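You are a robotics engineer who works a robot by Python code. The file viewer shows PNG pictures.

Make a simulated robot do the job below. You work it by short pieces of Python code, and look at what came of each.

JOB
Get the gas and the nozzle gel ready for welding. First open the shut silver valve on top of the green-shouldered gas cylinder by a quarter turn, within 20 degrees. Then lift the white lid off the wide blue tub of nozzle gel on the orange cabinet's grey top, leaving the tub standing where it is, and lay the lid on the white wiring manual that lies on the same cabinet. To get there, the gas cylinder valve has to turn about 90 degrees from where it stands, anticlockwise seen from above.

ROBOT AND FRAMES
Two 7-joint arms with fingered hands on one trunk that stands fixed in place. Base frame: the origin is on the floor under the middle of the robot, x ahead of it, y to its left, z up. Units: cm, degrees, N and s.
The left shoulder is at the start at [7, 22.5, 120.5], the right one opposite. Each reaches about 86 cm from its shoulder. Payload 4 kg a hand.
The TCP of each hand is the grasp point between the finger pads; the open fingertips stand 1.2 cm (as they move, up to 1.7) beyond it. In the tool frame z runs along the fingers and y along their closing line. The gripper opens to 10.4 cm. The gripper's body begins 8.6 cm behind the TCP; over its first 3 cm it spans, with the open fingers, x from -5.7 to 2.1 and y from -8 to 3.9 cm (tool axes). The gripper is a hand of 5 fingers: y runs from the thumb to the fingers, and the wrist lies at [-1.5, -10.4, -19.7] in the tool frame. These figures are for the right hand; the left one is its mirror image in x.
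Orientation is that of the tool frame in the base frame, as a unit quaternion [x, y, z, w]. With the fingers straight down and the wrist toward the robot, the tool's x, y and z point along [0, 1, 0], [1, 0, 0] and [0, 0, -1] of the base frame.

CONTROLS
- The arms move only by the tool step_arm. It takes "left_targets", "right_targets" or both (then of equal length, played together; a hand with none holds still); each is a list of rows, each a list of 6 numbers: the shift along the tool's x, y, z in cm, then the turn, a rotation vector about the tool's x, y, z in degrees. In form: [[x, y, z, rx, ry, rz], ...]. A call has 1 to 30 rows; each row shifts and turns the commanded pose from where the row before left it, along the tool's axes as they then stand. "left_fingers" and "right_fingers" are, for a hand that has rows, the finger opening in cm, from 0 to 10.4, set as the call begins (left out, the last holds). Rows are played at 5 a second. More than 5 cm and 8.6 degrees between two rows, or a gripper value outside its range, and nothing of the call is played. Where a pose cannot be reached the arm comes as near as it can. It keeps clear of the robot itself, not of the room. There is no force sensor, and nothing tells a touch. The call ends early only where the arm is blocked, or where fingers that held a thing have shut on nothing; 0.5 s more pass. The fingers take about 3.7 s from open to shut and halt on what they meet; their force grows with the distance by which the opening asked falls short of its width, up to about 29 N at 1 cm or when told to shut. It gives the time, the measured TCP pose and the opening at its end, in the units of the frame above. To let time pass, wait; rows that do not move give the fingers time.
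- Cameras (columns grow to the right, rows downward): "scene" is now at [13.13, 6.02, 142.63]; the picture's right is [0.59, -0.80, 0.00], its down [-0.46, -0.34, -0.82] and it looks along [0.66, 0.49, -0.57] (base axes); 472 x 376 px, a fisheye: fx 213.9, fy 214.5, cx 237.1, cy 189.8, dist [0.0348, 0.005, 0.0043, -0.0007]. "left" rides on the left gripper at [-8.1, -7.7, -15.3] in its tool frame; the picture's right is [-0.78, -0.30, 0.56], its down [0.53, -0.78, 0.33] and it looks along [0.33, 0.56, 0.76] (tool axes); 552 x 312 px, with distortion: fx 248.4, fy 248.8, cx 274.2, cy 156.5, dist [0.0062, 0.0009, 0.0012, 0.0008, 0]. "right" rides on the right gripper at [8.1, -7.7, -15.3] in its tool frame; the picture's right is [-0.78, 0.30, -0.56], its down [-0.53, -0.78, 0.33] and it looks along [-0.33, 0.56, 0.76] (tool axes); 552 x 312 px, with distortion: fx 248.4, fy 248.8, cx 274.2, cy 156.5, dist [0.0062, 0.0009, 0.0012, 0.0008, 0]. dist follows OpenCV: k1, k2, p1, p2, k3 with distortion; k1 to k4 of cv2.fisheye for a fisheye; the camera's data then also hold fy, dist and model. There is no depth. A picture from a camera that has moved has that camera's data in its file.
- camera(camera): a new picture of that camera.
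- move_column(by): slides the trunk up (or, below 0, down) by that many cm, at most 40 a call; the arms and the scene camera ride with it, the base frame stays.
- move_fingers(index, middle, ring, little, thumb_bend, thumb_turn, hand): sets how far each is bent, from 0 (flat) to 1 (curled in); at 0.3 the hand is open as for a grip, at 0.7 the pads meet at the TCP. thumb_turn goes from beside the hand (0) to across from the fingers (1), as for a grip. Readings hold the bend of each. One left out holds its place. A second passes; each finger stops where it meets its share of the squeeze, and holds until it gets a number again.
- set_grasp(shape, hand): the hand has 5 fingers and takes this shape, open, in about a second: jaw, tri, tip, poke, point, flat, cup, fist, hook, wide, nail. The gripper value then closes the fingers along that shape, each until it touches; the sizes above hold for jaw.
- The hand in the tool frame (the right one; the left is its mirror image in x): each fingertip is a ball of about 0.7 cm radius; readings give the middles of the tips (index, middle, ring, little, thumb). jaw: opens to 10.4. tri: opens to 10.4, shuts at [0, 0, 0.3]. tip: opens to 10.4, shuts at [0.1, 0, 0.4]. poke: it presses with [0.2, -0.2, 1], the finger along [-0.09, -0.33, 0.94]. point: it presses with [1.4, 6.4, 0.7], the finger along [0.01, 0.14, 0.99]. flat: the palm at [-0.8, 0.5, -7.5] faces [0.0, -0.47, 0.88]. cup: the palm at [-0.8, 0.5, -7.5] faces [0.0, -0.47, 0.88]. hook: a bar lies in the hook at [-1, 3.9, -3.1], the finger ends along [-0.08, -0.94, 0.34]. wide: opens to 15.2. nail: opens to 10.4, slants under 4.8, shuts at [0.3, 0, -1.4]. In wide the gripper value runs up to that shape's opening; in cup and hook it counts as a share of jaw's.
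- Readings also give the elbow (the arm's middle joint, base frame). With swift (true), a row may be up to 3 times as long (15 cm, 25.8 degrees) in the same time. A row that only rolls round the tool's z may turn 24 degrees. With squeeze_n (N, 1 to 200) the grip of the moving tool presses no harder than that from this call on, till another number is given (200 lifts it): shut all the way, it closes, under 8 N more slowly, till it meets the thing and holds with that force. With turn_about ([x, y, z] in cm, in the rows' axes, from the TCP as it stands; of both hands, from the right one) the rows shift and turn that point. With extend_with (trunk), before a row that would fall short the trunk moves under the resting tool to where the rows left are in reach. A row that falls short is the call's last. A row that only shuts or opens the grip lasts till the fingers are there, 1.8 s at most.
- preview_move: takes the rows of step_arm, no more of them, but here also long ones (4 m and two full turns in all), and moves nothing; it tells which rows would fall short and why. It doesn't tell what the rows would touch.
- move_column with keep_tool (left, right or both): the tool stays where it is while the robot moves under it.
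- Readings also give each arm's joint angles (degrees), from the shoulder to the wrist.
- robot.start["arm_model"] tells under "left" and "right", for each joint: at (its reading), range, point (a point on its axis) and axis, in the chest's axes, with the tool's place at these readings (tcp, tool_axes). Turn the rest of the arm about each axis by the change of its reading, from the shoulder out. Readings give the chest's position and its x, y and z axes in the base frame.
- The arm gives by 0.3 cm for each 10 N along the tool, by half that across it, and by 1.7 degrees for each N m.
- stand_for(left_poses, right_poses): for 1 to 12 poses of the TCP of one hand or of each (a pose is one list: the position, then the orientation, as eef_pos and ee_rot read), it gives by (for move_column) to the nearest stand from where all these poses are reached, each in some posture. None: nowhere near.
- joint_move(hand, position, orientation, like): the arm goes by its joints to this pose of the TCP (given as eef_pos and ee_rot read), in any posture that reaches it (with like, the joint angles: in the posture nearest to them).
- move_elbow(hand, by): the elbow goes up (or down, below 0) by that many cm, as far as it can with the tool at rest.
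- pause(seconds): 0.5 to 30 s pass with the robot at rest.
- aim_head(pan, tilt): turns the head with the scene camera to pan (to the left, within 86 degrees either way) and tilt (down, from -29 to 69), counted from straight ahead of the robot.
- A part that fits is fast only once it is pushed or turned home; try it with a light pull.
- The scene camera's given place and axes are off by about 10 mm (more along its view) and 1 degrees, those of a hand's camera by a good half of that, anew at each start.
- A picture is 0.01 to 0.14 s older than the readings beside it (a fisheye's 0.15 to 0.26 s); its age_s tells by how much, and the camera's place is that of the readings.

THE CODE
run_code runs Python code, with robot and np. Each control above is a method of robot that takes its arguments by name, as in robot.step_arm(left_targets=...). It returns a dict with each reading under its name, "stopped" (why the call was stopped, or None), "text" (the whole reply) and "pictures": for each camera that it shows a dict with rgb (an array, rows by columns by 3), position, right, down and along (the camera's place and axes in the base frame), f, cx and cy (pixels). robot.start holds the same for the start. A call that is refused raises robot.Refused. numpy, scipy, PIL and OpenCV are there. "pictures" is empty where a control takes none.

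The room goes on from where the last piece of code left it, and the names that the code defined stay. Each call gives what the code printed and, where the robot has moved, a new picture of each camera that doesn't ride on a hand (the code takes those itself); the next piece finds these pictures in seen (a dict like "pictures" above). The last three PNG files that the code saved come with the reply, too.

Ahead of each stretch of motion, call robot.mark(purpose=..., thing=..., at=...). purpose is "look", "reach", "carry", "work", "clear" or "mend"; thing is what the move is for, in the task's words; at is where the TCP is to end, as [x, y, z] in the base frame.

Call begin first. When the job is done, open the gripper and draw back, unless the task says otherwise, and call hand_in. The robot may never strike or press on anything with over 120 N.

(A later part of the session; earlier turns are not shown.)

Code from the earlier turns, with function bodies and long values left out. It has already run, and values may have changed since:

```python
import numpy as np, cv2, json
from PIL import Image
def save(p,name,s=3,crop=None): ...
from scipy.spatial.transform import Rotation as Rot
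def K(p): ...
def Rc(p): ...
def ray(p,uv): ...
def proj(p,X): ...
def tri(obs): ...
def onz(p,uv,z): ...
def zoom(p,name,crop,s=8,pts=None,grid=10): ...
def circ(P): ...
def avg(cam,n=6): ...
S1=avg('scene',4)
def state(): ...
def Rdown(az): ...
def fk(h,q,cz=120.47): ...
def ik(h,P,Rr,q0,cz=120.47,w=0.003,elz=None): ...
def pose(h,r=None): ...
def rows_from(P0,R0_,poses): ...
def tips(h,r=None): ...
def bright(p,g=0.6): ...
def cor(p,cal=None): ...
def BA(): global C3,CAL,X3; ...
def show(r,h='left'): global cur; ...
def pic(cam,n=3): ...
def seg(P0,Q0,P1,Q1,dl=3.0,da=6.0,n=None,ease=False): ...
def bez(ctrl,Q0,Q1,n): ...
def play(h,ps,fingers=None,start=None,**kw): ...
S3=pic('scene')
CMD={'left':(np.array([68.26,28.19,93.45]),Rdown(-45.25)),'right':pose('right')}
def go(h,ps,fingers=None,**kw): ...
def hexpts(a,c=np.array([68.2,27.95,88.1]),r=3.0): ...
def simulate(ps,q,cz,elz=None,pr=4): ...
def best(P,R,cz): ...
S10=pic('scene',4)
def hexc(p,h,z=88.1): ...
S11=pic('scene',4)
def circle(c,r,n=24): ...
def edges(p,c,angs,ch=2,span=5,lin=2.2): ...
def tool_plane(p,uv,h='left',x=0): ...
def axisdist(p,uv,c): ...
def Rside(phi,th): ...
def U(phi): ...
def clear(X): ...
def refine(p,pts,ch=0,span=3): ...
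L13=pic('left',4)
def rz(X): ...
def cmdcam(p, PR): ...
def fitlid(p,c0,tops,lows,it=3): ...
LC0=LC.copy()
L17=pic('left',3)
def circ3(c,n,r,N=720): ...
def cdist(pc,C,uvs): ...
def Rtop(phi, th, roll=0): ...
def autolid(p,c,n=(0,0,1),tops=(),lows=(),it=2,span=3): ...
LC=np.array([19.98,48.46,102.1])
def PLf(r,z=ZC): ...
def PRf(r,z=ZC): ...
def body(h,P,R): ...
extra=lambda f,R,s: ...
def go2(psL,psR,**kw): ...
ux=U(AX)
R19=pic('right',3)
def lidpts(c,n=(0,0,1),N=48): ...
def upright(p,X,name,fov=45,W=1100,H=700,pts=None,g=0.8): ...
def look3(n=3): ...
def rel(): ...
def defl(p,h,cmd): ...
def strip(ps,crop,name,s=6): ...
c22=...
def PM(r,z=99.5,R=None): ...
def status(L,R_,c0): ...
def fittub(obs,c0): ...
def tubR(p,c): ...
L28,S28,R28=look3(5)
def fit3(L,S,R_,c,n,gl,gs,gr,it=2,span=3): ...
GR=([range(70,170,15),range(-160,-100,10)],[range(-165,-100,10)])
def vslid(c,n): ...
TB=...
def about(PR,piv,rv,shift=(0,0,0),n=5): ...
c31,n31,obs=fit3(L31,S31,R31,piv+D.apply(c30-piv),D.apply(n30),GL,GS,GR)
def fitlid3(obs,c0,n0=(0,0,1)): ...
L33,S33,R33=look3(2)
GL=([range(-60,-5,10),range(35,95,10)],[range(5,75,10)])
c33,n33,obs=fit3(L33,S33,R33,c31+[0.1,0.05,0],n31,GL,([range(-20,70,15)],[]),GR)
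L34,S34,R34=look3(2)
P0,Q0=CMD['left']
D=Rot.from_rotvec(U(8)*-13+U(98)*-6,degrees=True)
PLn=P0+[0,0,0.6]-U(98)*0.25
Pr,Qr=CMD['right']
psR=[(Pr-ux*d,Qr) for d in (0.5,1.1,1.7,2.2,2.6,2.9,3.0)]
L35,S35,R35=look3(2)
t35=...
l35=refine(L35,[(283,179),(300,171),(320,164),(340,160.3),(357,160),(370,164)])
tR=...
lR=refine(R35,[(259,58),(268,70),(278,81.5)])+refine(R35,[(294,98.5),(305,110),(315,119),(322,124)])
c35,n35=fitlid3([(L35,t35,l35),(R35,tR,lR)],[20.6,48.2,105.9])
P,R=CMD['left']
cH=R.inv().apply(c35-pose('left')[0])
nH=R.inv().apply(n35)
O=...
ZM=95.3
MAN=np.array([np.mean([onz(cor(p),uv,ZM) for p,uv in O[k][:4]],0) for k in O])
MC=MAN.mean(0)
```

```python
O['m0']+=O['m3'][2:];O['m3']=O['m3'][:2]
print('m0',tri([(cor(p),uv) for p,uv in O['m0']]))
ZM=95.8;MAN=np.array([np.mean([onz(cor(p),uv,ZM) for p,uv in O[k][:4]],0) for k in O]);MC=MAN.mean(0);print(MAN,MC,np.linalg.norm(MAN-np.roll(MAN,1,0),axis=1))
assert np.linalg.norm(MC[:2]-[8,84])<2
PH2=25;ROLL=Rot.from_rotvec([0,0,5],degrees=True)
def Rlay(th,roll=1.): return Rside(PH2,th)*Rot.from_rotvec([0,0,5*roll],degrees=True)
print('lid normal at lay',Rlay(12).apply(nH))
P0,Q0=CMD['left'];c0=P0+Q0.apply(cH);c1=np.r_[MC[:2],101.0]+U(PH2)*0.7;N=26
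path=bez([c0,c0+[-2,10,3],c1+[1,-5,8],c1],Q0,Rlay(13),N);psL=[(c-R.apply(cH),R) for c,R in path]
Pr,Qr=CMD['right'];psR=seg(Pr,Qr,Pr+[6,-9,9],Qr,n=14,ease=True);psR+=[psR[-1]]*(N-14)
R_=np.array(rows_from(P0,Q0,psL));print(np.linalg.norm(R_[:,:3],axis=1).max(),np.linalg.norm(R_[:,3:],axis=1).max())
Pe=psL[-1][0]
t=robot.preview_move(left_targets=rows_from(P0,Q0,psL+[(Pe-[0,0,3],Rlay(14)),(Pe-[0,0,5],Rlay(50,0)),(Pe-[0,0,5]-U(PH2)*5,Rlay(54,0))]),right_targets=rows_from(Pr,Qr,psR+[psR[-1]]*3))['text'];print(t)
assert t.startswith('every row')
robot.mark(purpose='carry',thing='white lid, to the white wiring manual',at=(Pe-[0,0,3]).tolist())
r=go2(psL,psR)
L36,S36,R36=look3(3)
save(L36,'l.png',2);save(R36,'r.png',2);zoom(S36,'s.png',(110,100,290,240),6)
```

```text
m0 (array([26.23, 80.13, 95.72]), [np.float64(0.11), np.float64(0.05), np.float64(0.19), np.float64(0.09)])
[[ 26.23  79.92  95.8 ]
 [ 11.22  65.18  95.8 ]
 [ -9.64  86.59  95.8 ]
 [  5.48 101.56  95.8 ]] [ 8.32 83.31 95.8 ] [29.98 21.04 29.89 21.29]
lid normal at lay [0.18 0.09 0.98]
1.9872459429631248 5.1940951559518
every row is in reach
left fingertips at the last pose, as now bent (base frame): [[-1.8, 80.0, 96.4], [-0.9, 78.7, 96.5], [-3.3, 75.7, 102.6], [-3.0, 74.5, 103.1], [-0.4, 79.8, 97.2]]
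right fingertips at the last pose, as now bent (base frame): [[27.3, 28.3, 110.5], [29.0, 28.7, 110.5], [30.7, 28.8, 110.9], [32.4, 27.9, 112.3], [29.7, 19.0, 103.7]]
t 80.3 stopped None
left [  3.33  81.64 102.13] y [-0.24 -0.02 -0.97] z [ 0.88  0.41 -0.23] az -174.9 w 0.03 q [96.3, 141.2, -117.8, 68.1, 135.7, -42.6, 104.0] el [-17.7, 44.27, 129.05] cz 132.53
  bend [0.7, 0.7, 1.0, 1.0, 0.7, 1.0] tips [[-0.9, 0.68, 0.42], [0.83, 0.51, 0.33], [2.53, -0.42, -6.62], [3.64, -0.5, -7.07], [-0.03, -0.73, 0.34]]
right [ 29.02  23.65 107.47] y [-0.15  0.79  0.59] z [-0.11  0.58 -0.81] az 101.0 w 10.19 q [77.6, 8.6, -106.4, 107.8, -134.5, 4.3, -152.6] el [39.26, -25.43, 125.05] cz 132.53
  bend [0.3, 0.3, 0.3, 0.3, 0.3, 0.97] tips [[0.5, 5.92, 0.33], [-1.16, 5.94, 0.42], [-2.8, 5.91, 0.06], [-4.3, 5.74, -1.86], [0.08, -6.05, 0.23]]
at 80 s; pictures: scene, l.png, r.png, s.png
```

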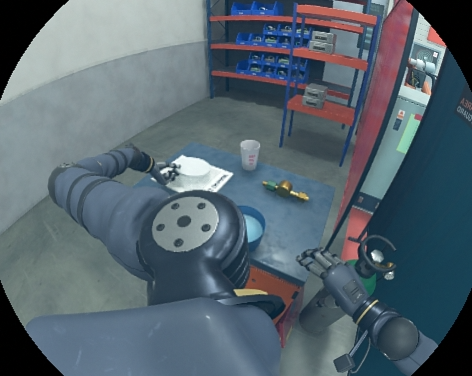

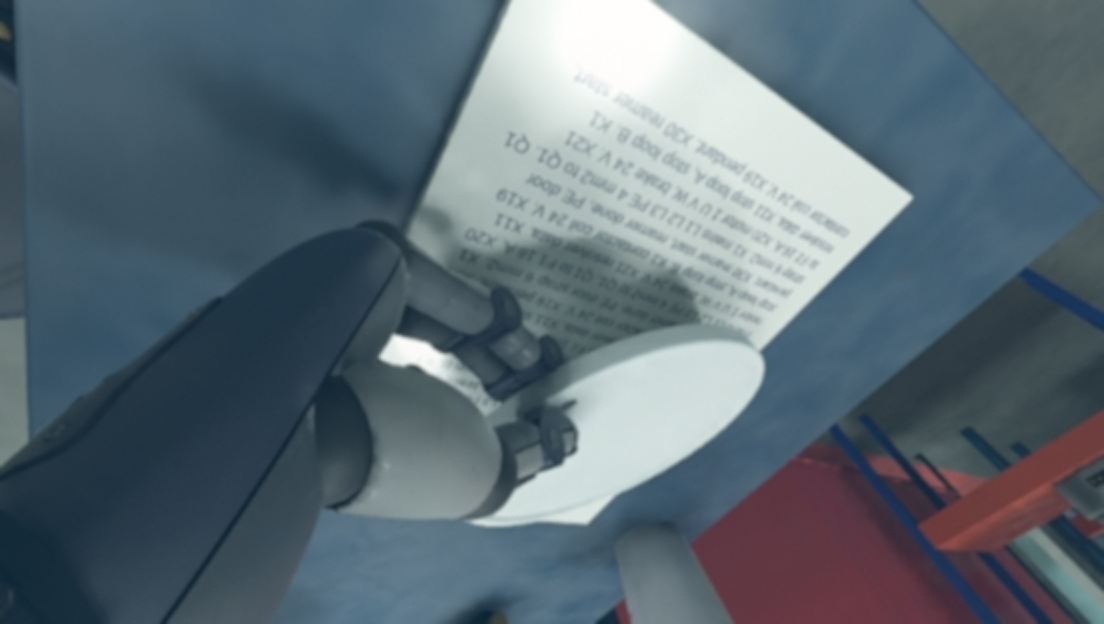

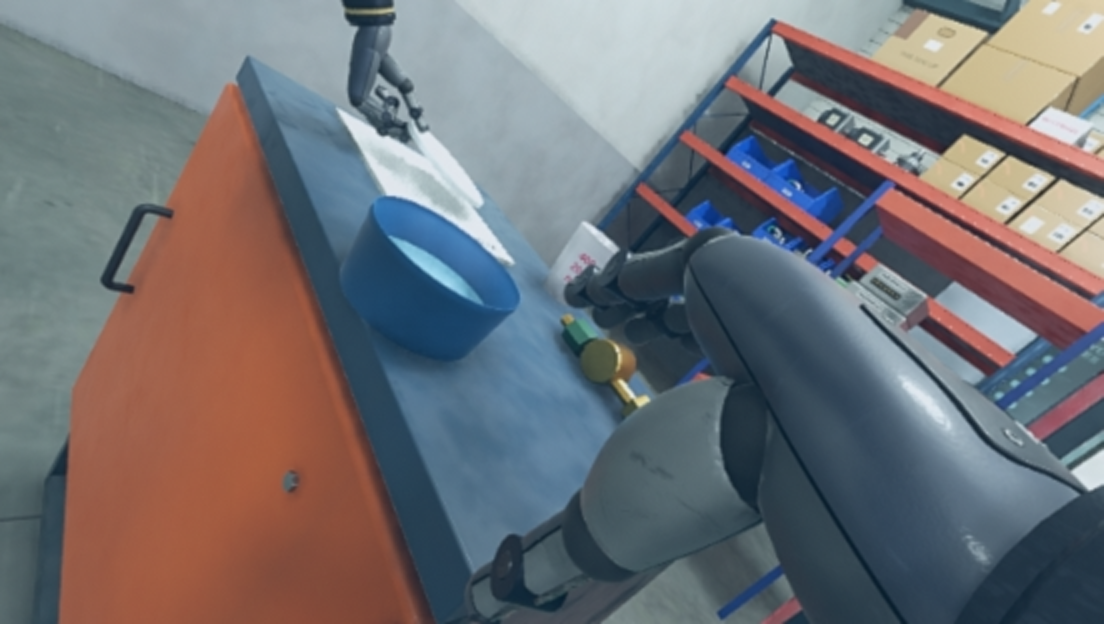

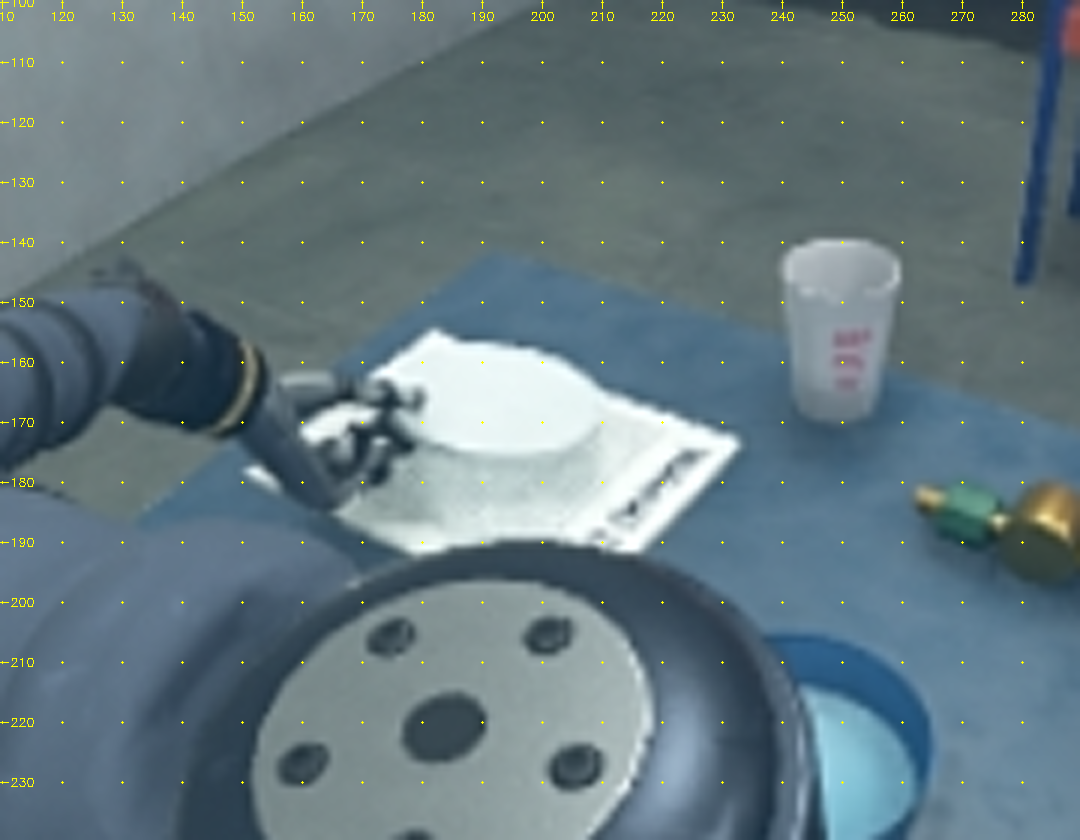

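```python
m3,e3=tri([(cor(p),uv) for p,uv in O['m3']+[(L36,(457,98.5))]]);m0,e0=tri([(cor(p),uv) for p,uv in O['m0']+[(L36,(294.5,262.5)),(R36,(257.5,132.3))]]);print(m3,e3,m0,e0)
P,R=pose('left');N0=R.apply(nH)
c36,n36=fitlid3([(L36,refine(L36,t35[:5],span=3)+refine(L36,t35[5:10],span=3),refine(L36,l35[:4],span=3))],P+R.apply(cH));print(P+R.apply(cH),np.degrees(np.arccos(N0[2])))
ZM=(m3[2]+m0[2])/2
P,R=CMD['left'];Rn=Rlay(15)
low=circ3(Rn.apply(cH)-.95*Rn.apply(nH),Rn.apply(nH),7.65)[:,2].min()
fing=(Rn.apply([[-.9,2.7,-3.3],[.9,2.7,-3.3],[-.9,1.55,-1.35],[.9,1.55,-1.35],[0,3.2,-7.5],[4.5,3,-8]])[:,2]-[.95,.95,.85,.85,1.3,1.3])
print('ZM',ZM,'low',low,'fingers',fing)
assert 95.2<ZM<96.3 and max(e3+e0)<0.6
Pn=np.r_[P[:2],ZM-low-0.25];print(Pn,'finger clearance',Pn[2]+fing.min()-ZM)
r=go('left',seg(P,R,Pn,Rn,n=5,ease=True))
L37,S37,R37=look3(3)
upright(R37,MC+[-2,0,3],'r.png',fov=28,H=600,g=1.3);upright(L37,MC+[0,0,2],'l.png',fov=75,g=1)
```

```text
[  5.47 101.28  95.87] [np.float64(0.26), np.float64(0.18), np.float64(0.13)] [26.27 80.06 95.76] [np.float64(0.09), np.float64(0.03), np.float64(0.23), np.float64(0.08), np.float64(0.05), np.float64(0.15)]
centre [  9.85  83.7  100.15] tilt 12.6 toward 23.0 rms 0.14
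[  8.86  83.67 100.98] 12.383707431269016
ZM 95.8154760588721 low -4.15979333951811 fingers [-2.62 -2.77 -1.92 -2.07 -2.44 -2.5 ]
[ 3.43 81.59 99.73] finger clearance 1.1400532991825258
t 81.5 stopped None
left [ 3.42 81.72 99.66] y [-0.27 -0.03 -0.96] z [ 0.88  0.41 -0.26] az -174.0 w 0.03 q [98.4, 139.7, -120.9, 65.9, 134.5, -41.6, 103.6] el [-17.05, 44.95, 127.88] cz 132.53
  bend [0.7, 0.7, 1.0, 1.0, 0.7, 1.0] tips [[-0.9, 0.68, 0.42], [0.83, 0.51, 0.33], [2.53, -0.42, -6.62], [3.64, -0.5, -7.07], [-0.03, -0.73, 0.34]]
at 82 s; pictures: scene, r.png, l.png
```

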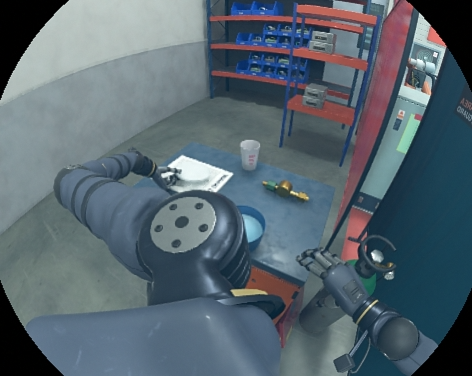

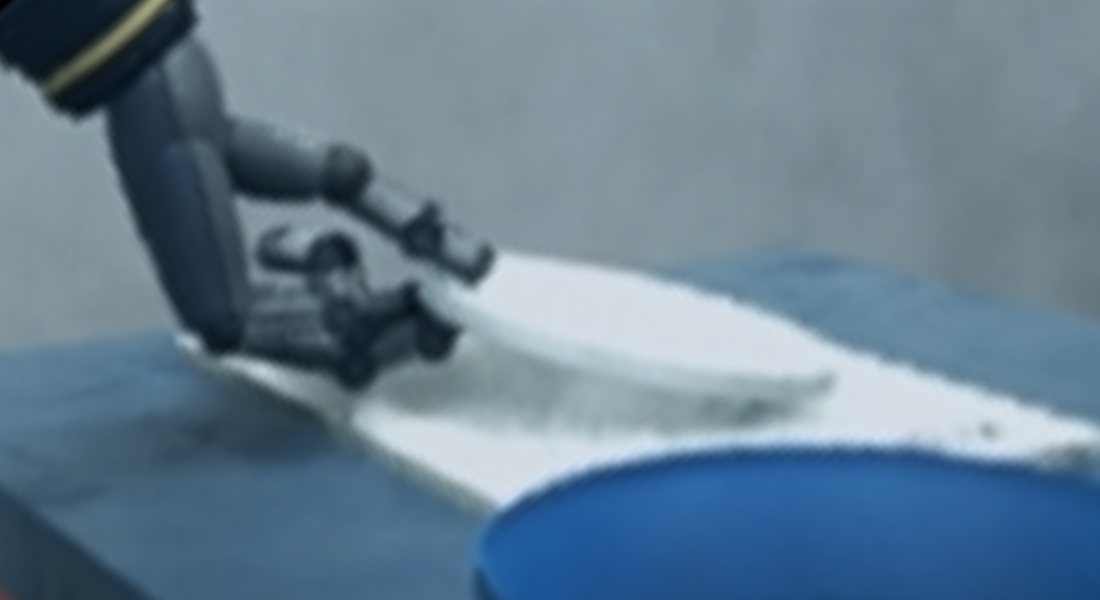

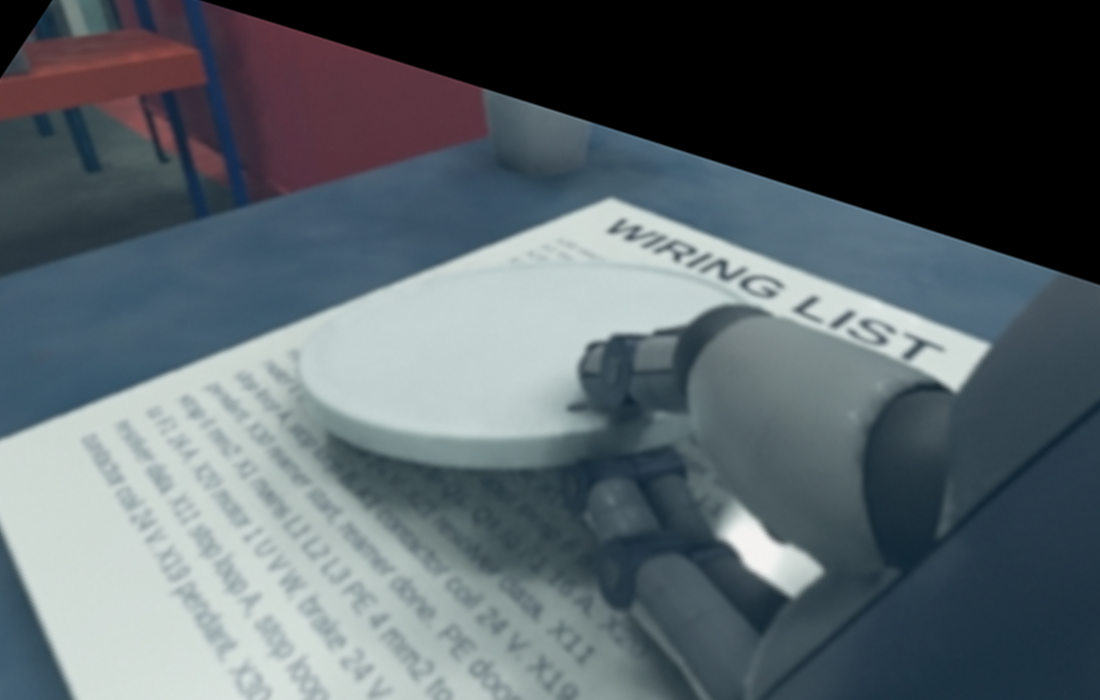

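```python
pc=cor(R35);d=ray(pc,(288.5,99.5));X=pc['position']+d*(57.9-pc['position'][1])/d[1];P35,Q35=pose('left',R35['r']);pl=Q35.inv().apply(X-P35);print('PIP bottom in tool',pl)
yp=float(np.clip(pl[1]-0.95,2.7,3.6))
FP=np.array([[-.9,yp,-3.2],[.9,yp,-3.2],[-.9,1.65,-1.2],[.9,1.65,-1.1],[-.9,.68,.42],[.85,.55,.35],[2.6,2.8,-3.2],[4.2,2.6,-3.8]]);FR=np.array([.95,.95,.85,.85,.72,.72,.9,.85])
P,R=CMD['left'];u=U(PH2);ps=[]
for th,roll,back,cl in ((19,.8,0,.6),(24,.6,0,.45),(29,.4,0,.35),(35,.2,0,.3),(41,0,0,.3),(46,0,.1,.3),(50,0,.4,.3),(52,0,.9,.3),(52,0,1.5,.3),(52,0,2.1,.3),(52,0,2.7,.3),(52,0,3.3,.35),(52,0,3.8,.5)):
    Rk=Rlay(th,roll);z=ZM+cl-(Rk.apply(FP)[:,2]-FR).min();ps.append((np.r_[(P-u*back)[:2],min(z,P[2])],Rk))
print([round(p[0][2],2) for p in ps])
t=robot.preview_move(left_targets=rows_from(P,R,ps))['text'];print(t);assert t.startswith('every row')
show(robot.move_fingers(hand='left',thumb_bend=0.35))
print('drift in command none')
r=go('left',ps)
L38,S38,R38=look3(3)
upright(R38,MC+[-2,0,3],'r.png',fov=28,H=600,g=1.3);upright(L38,MC+[0,0,0],'l.png',fov=80,H=800,g=1)
```

```text
PIP bottom in tool [-0.14  4.07 -3.07]
[np.float64(99.32), np.float64(98.8), np.float64(98.31), np.float64(97.79), np.float64(97.62), np.float64(97.61), np.float64(97.59), np.float64(97.59), np.float64(97.59), np.float64(97.59), np.float64(97.59), np.float64(97.64), np.float64(97.79)]
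every row is in reach
left fingertips at the last pose, as now bent (base frame): [[-0.7, 80.7, 97.0], [0.2, 79.2, 97.1], [-2.4, 76.1, 103.2], [-2.1, 75.0, 103.6], [0.7, 80.3, 97.9]]
t 82.7 stopped None
left [ 3.42 81.72 99.65] y [-0.27 -0.03 -0.96] z [ 0.88  0.41 -0.26] az -174.0 w 4.5 q [98.3, 139.7, -120.9, 66.0, 134.4, -41.6, 103.8] el [-17.05, 44.95, 127.88] cz 132.53
  bend [0.7, 0.7, 1.0, 1.0, 0.35, 1.0] tips [[-0.9, 0.68, 0.42], [0.83, 0.51, 0.33], [2.53, -0.42, -6.62], [3.64, -0.5, -7.07], [0.59, -5.11, 0.3]]
drift in command none
t 85.6 stopped None
left [ 0.08 80.11 97.79] y [-0.71 -0.33 -0.62] z [ 0.56  0.26 -0.79] az -155.0 w 4.63 q [71.0, 121.6, -122.4, 62.7, 128.1, -53.7, 130.2] el [-8.57, 51.23, 136.78] cz 132.53
  bend [0.7, 0.7, 1.0, 1.0, 0.34, 1.0] tips [[-0.9, 0.68, 0.42], [0.83, 0.51, 0.33], [2.53, -0.42, -6.62], [3.64, -0.5, -7.07], [0.53, -5.22, 0.22]]
at 86 s; pictures: scene, r.png, l.png
```

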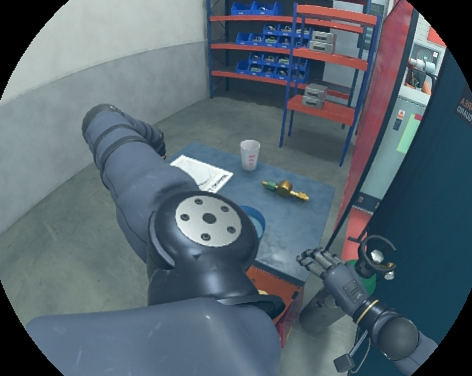

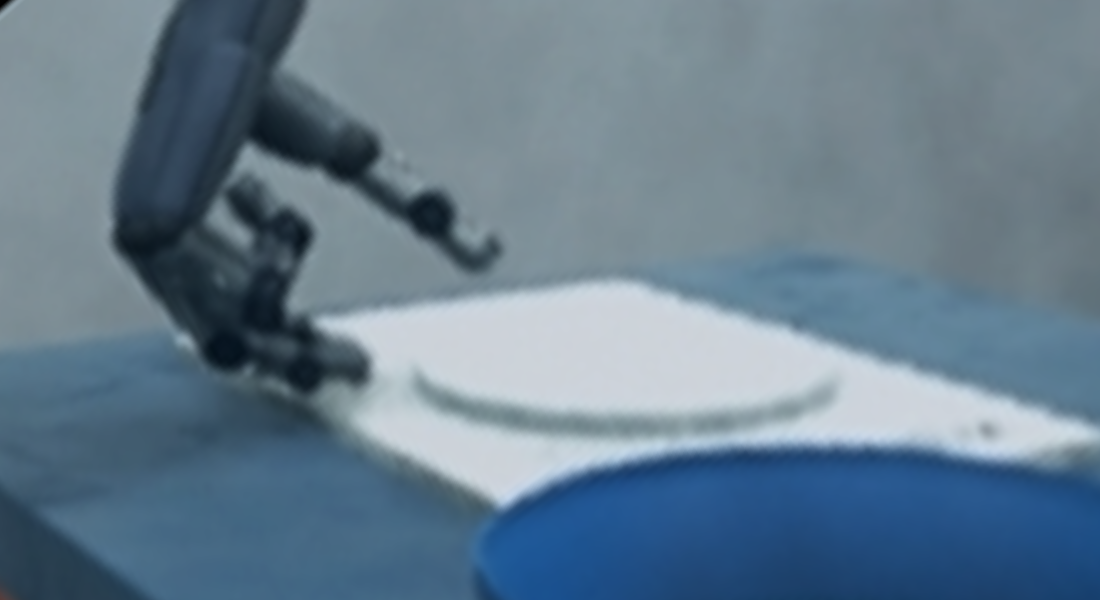

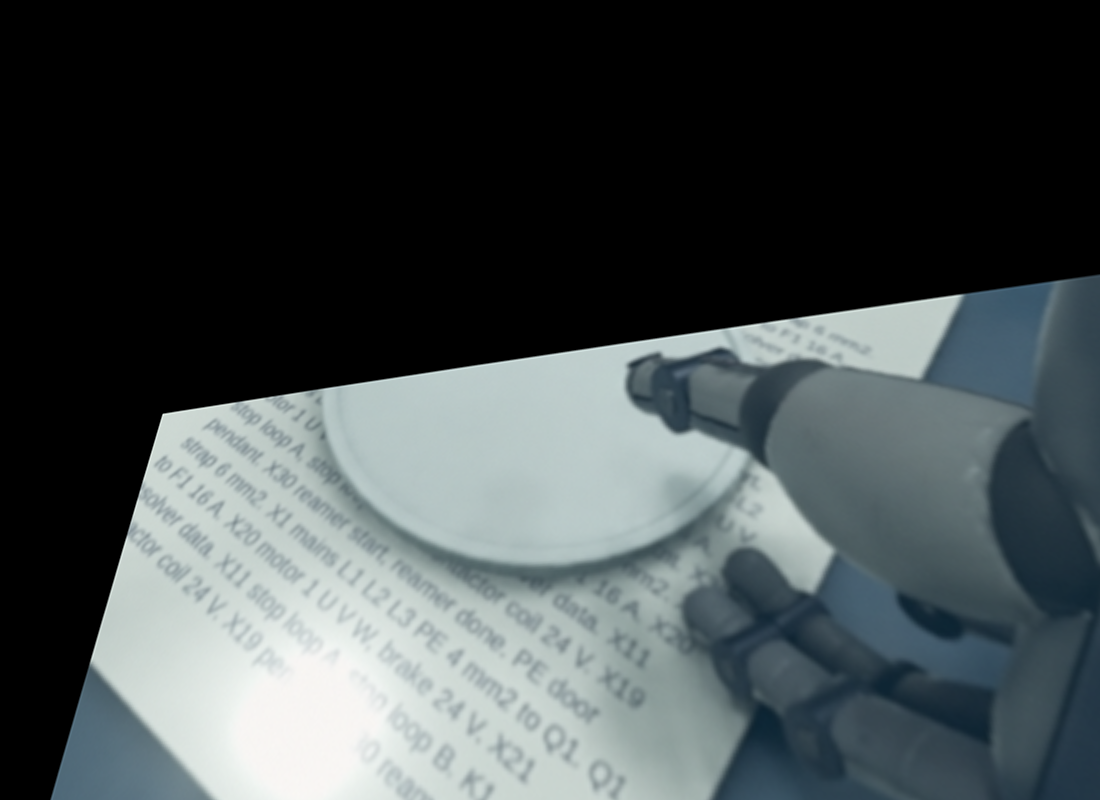

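```python
P,R=CMD['left'];Pe=P+[-3,-4,18];Re=Rlay(44,0)
ps=seg(P,R,Pe,Re,n=10,ease=True)+[(Pe,Re)]*0
t=robot.preview_move(left_targets=rows_from(P,R,ps))['text'];print(t);assert t.startswith('every row')
robot.mark(purpose='clear',thing='white lid on the wiring manual',at=Pe.tolist())
r=go('left',ps,fingers=10.4,squeeze_n=200)
L39,S39,R39=look3(4)
save(L39,'l.png',2);save(S39,'s.png',3)
ims=[cv2.resize(p['rgb'][228:292,348:404],None,fx=10,fy=10,interpolation=cv2.INTER_CUBIC) for p in (S11,S39)];Image.fromarray(np.hstack(ims)).save('v.png')
C=circ3([TB[0],TB[1],101.8],(0,0,1),7.45,24);e=refine(R39,proj(cor(R39),C[0:13]),span=3);print('tub rim',circ(onz(cor(S39),refine(S39,proj(cor(S39),circ3([TB[0],TB[1],101.8],(0,0,1),7.45,72)[0:17:2]),span=2),101.8)),'start',LC0,'after pry',TB)
print('manual corners now',proj(cor(L39),MAN)*2)
```

```text
every row is in reach
left fingertips at the last pose, as now bent (base frame): [[-3.6, 76.7, 114.9], [-2.7, 75.2, 115.1], [-6.0, 71.8, 120.6], [-5.8, 70.6, 121.0], [0.7, 77.1, 119.3]]
t 88.1 stopped None
left [ -2.99  75.97 115.66] y [-0.63 -0.3  -0.72] z [ 0.65  0.31 -0.69] az -154.8 w 10.23 q [55.9, 145.5, -99.0, 79.6, 132.4, -63.6, 127.4] el [-14.59, 42.61, 146.84] cz 132.39
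  bend [0.3, 0.3, 0.95, 0.96, 0.29, 0.97] tips [[-0.96, 5.78, 0.3], [0.87, 5.87, 0.43], [2.49, -0.7, -5.63], [3.61, -0.8, -6.2], [0.0, -6.02, 0.11]]
tub rim (array([20.44, 48.66]), np.float64(7.14), np.float64(0.04)) start [ 20.65  47.59 102.08] after pry [20.31 48.74 94.77]
manual corners now [[703.7  584.98]
 [503.72 456.08]
 [731.6  149.98]
 [997.04 329.14]]
at 88 s; pictures: scene, l.png, s.png, v.png
```

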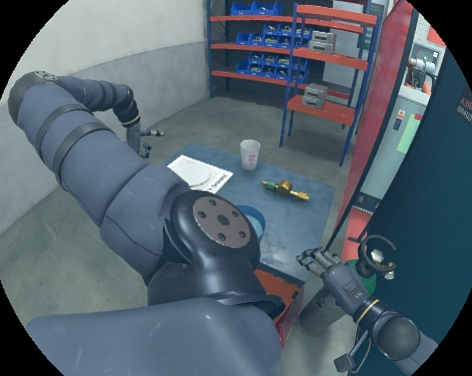

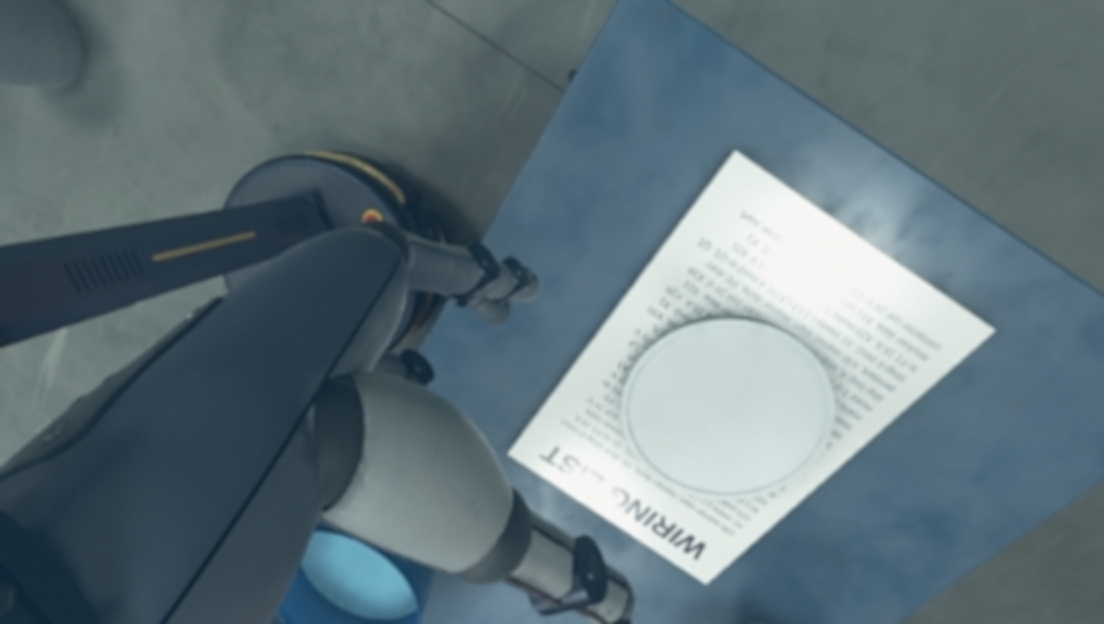

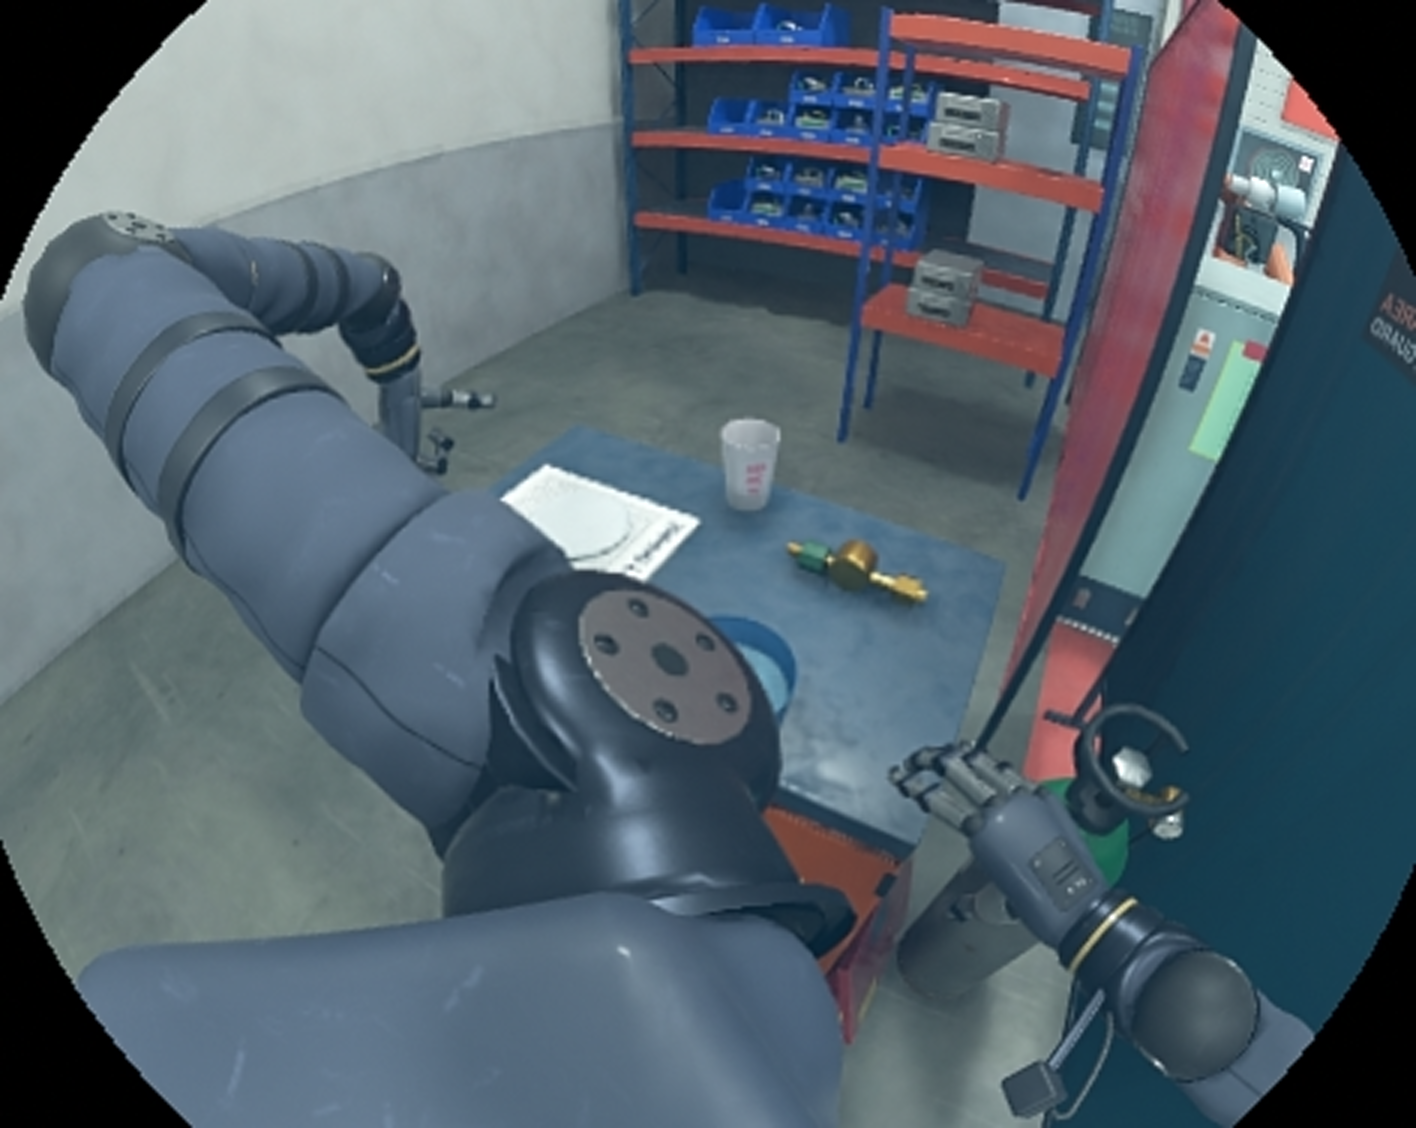

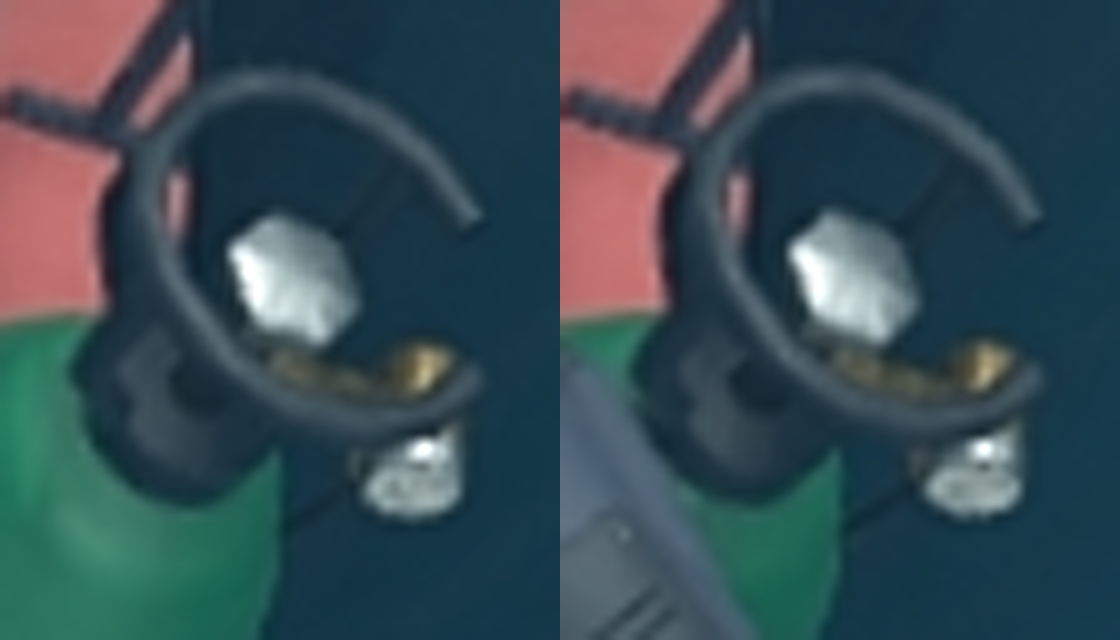

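Request:
hand_in()

```text
Handed in.
```

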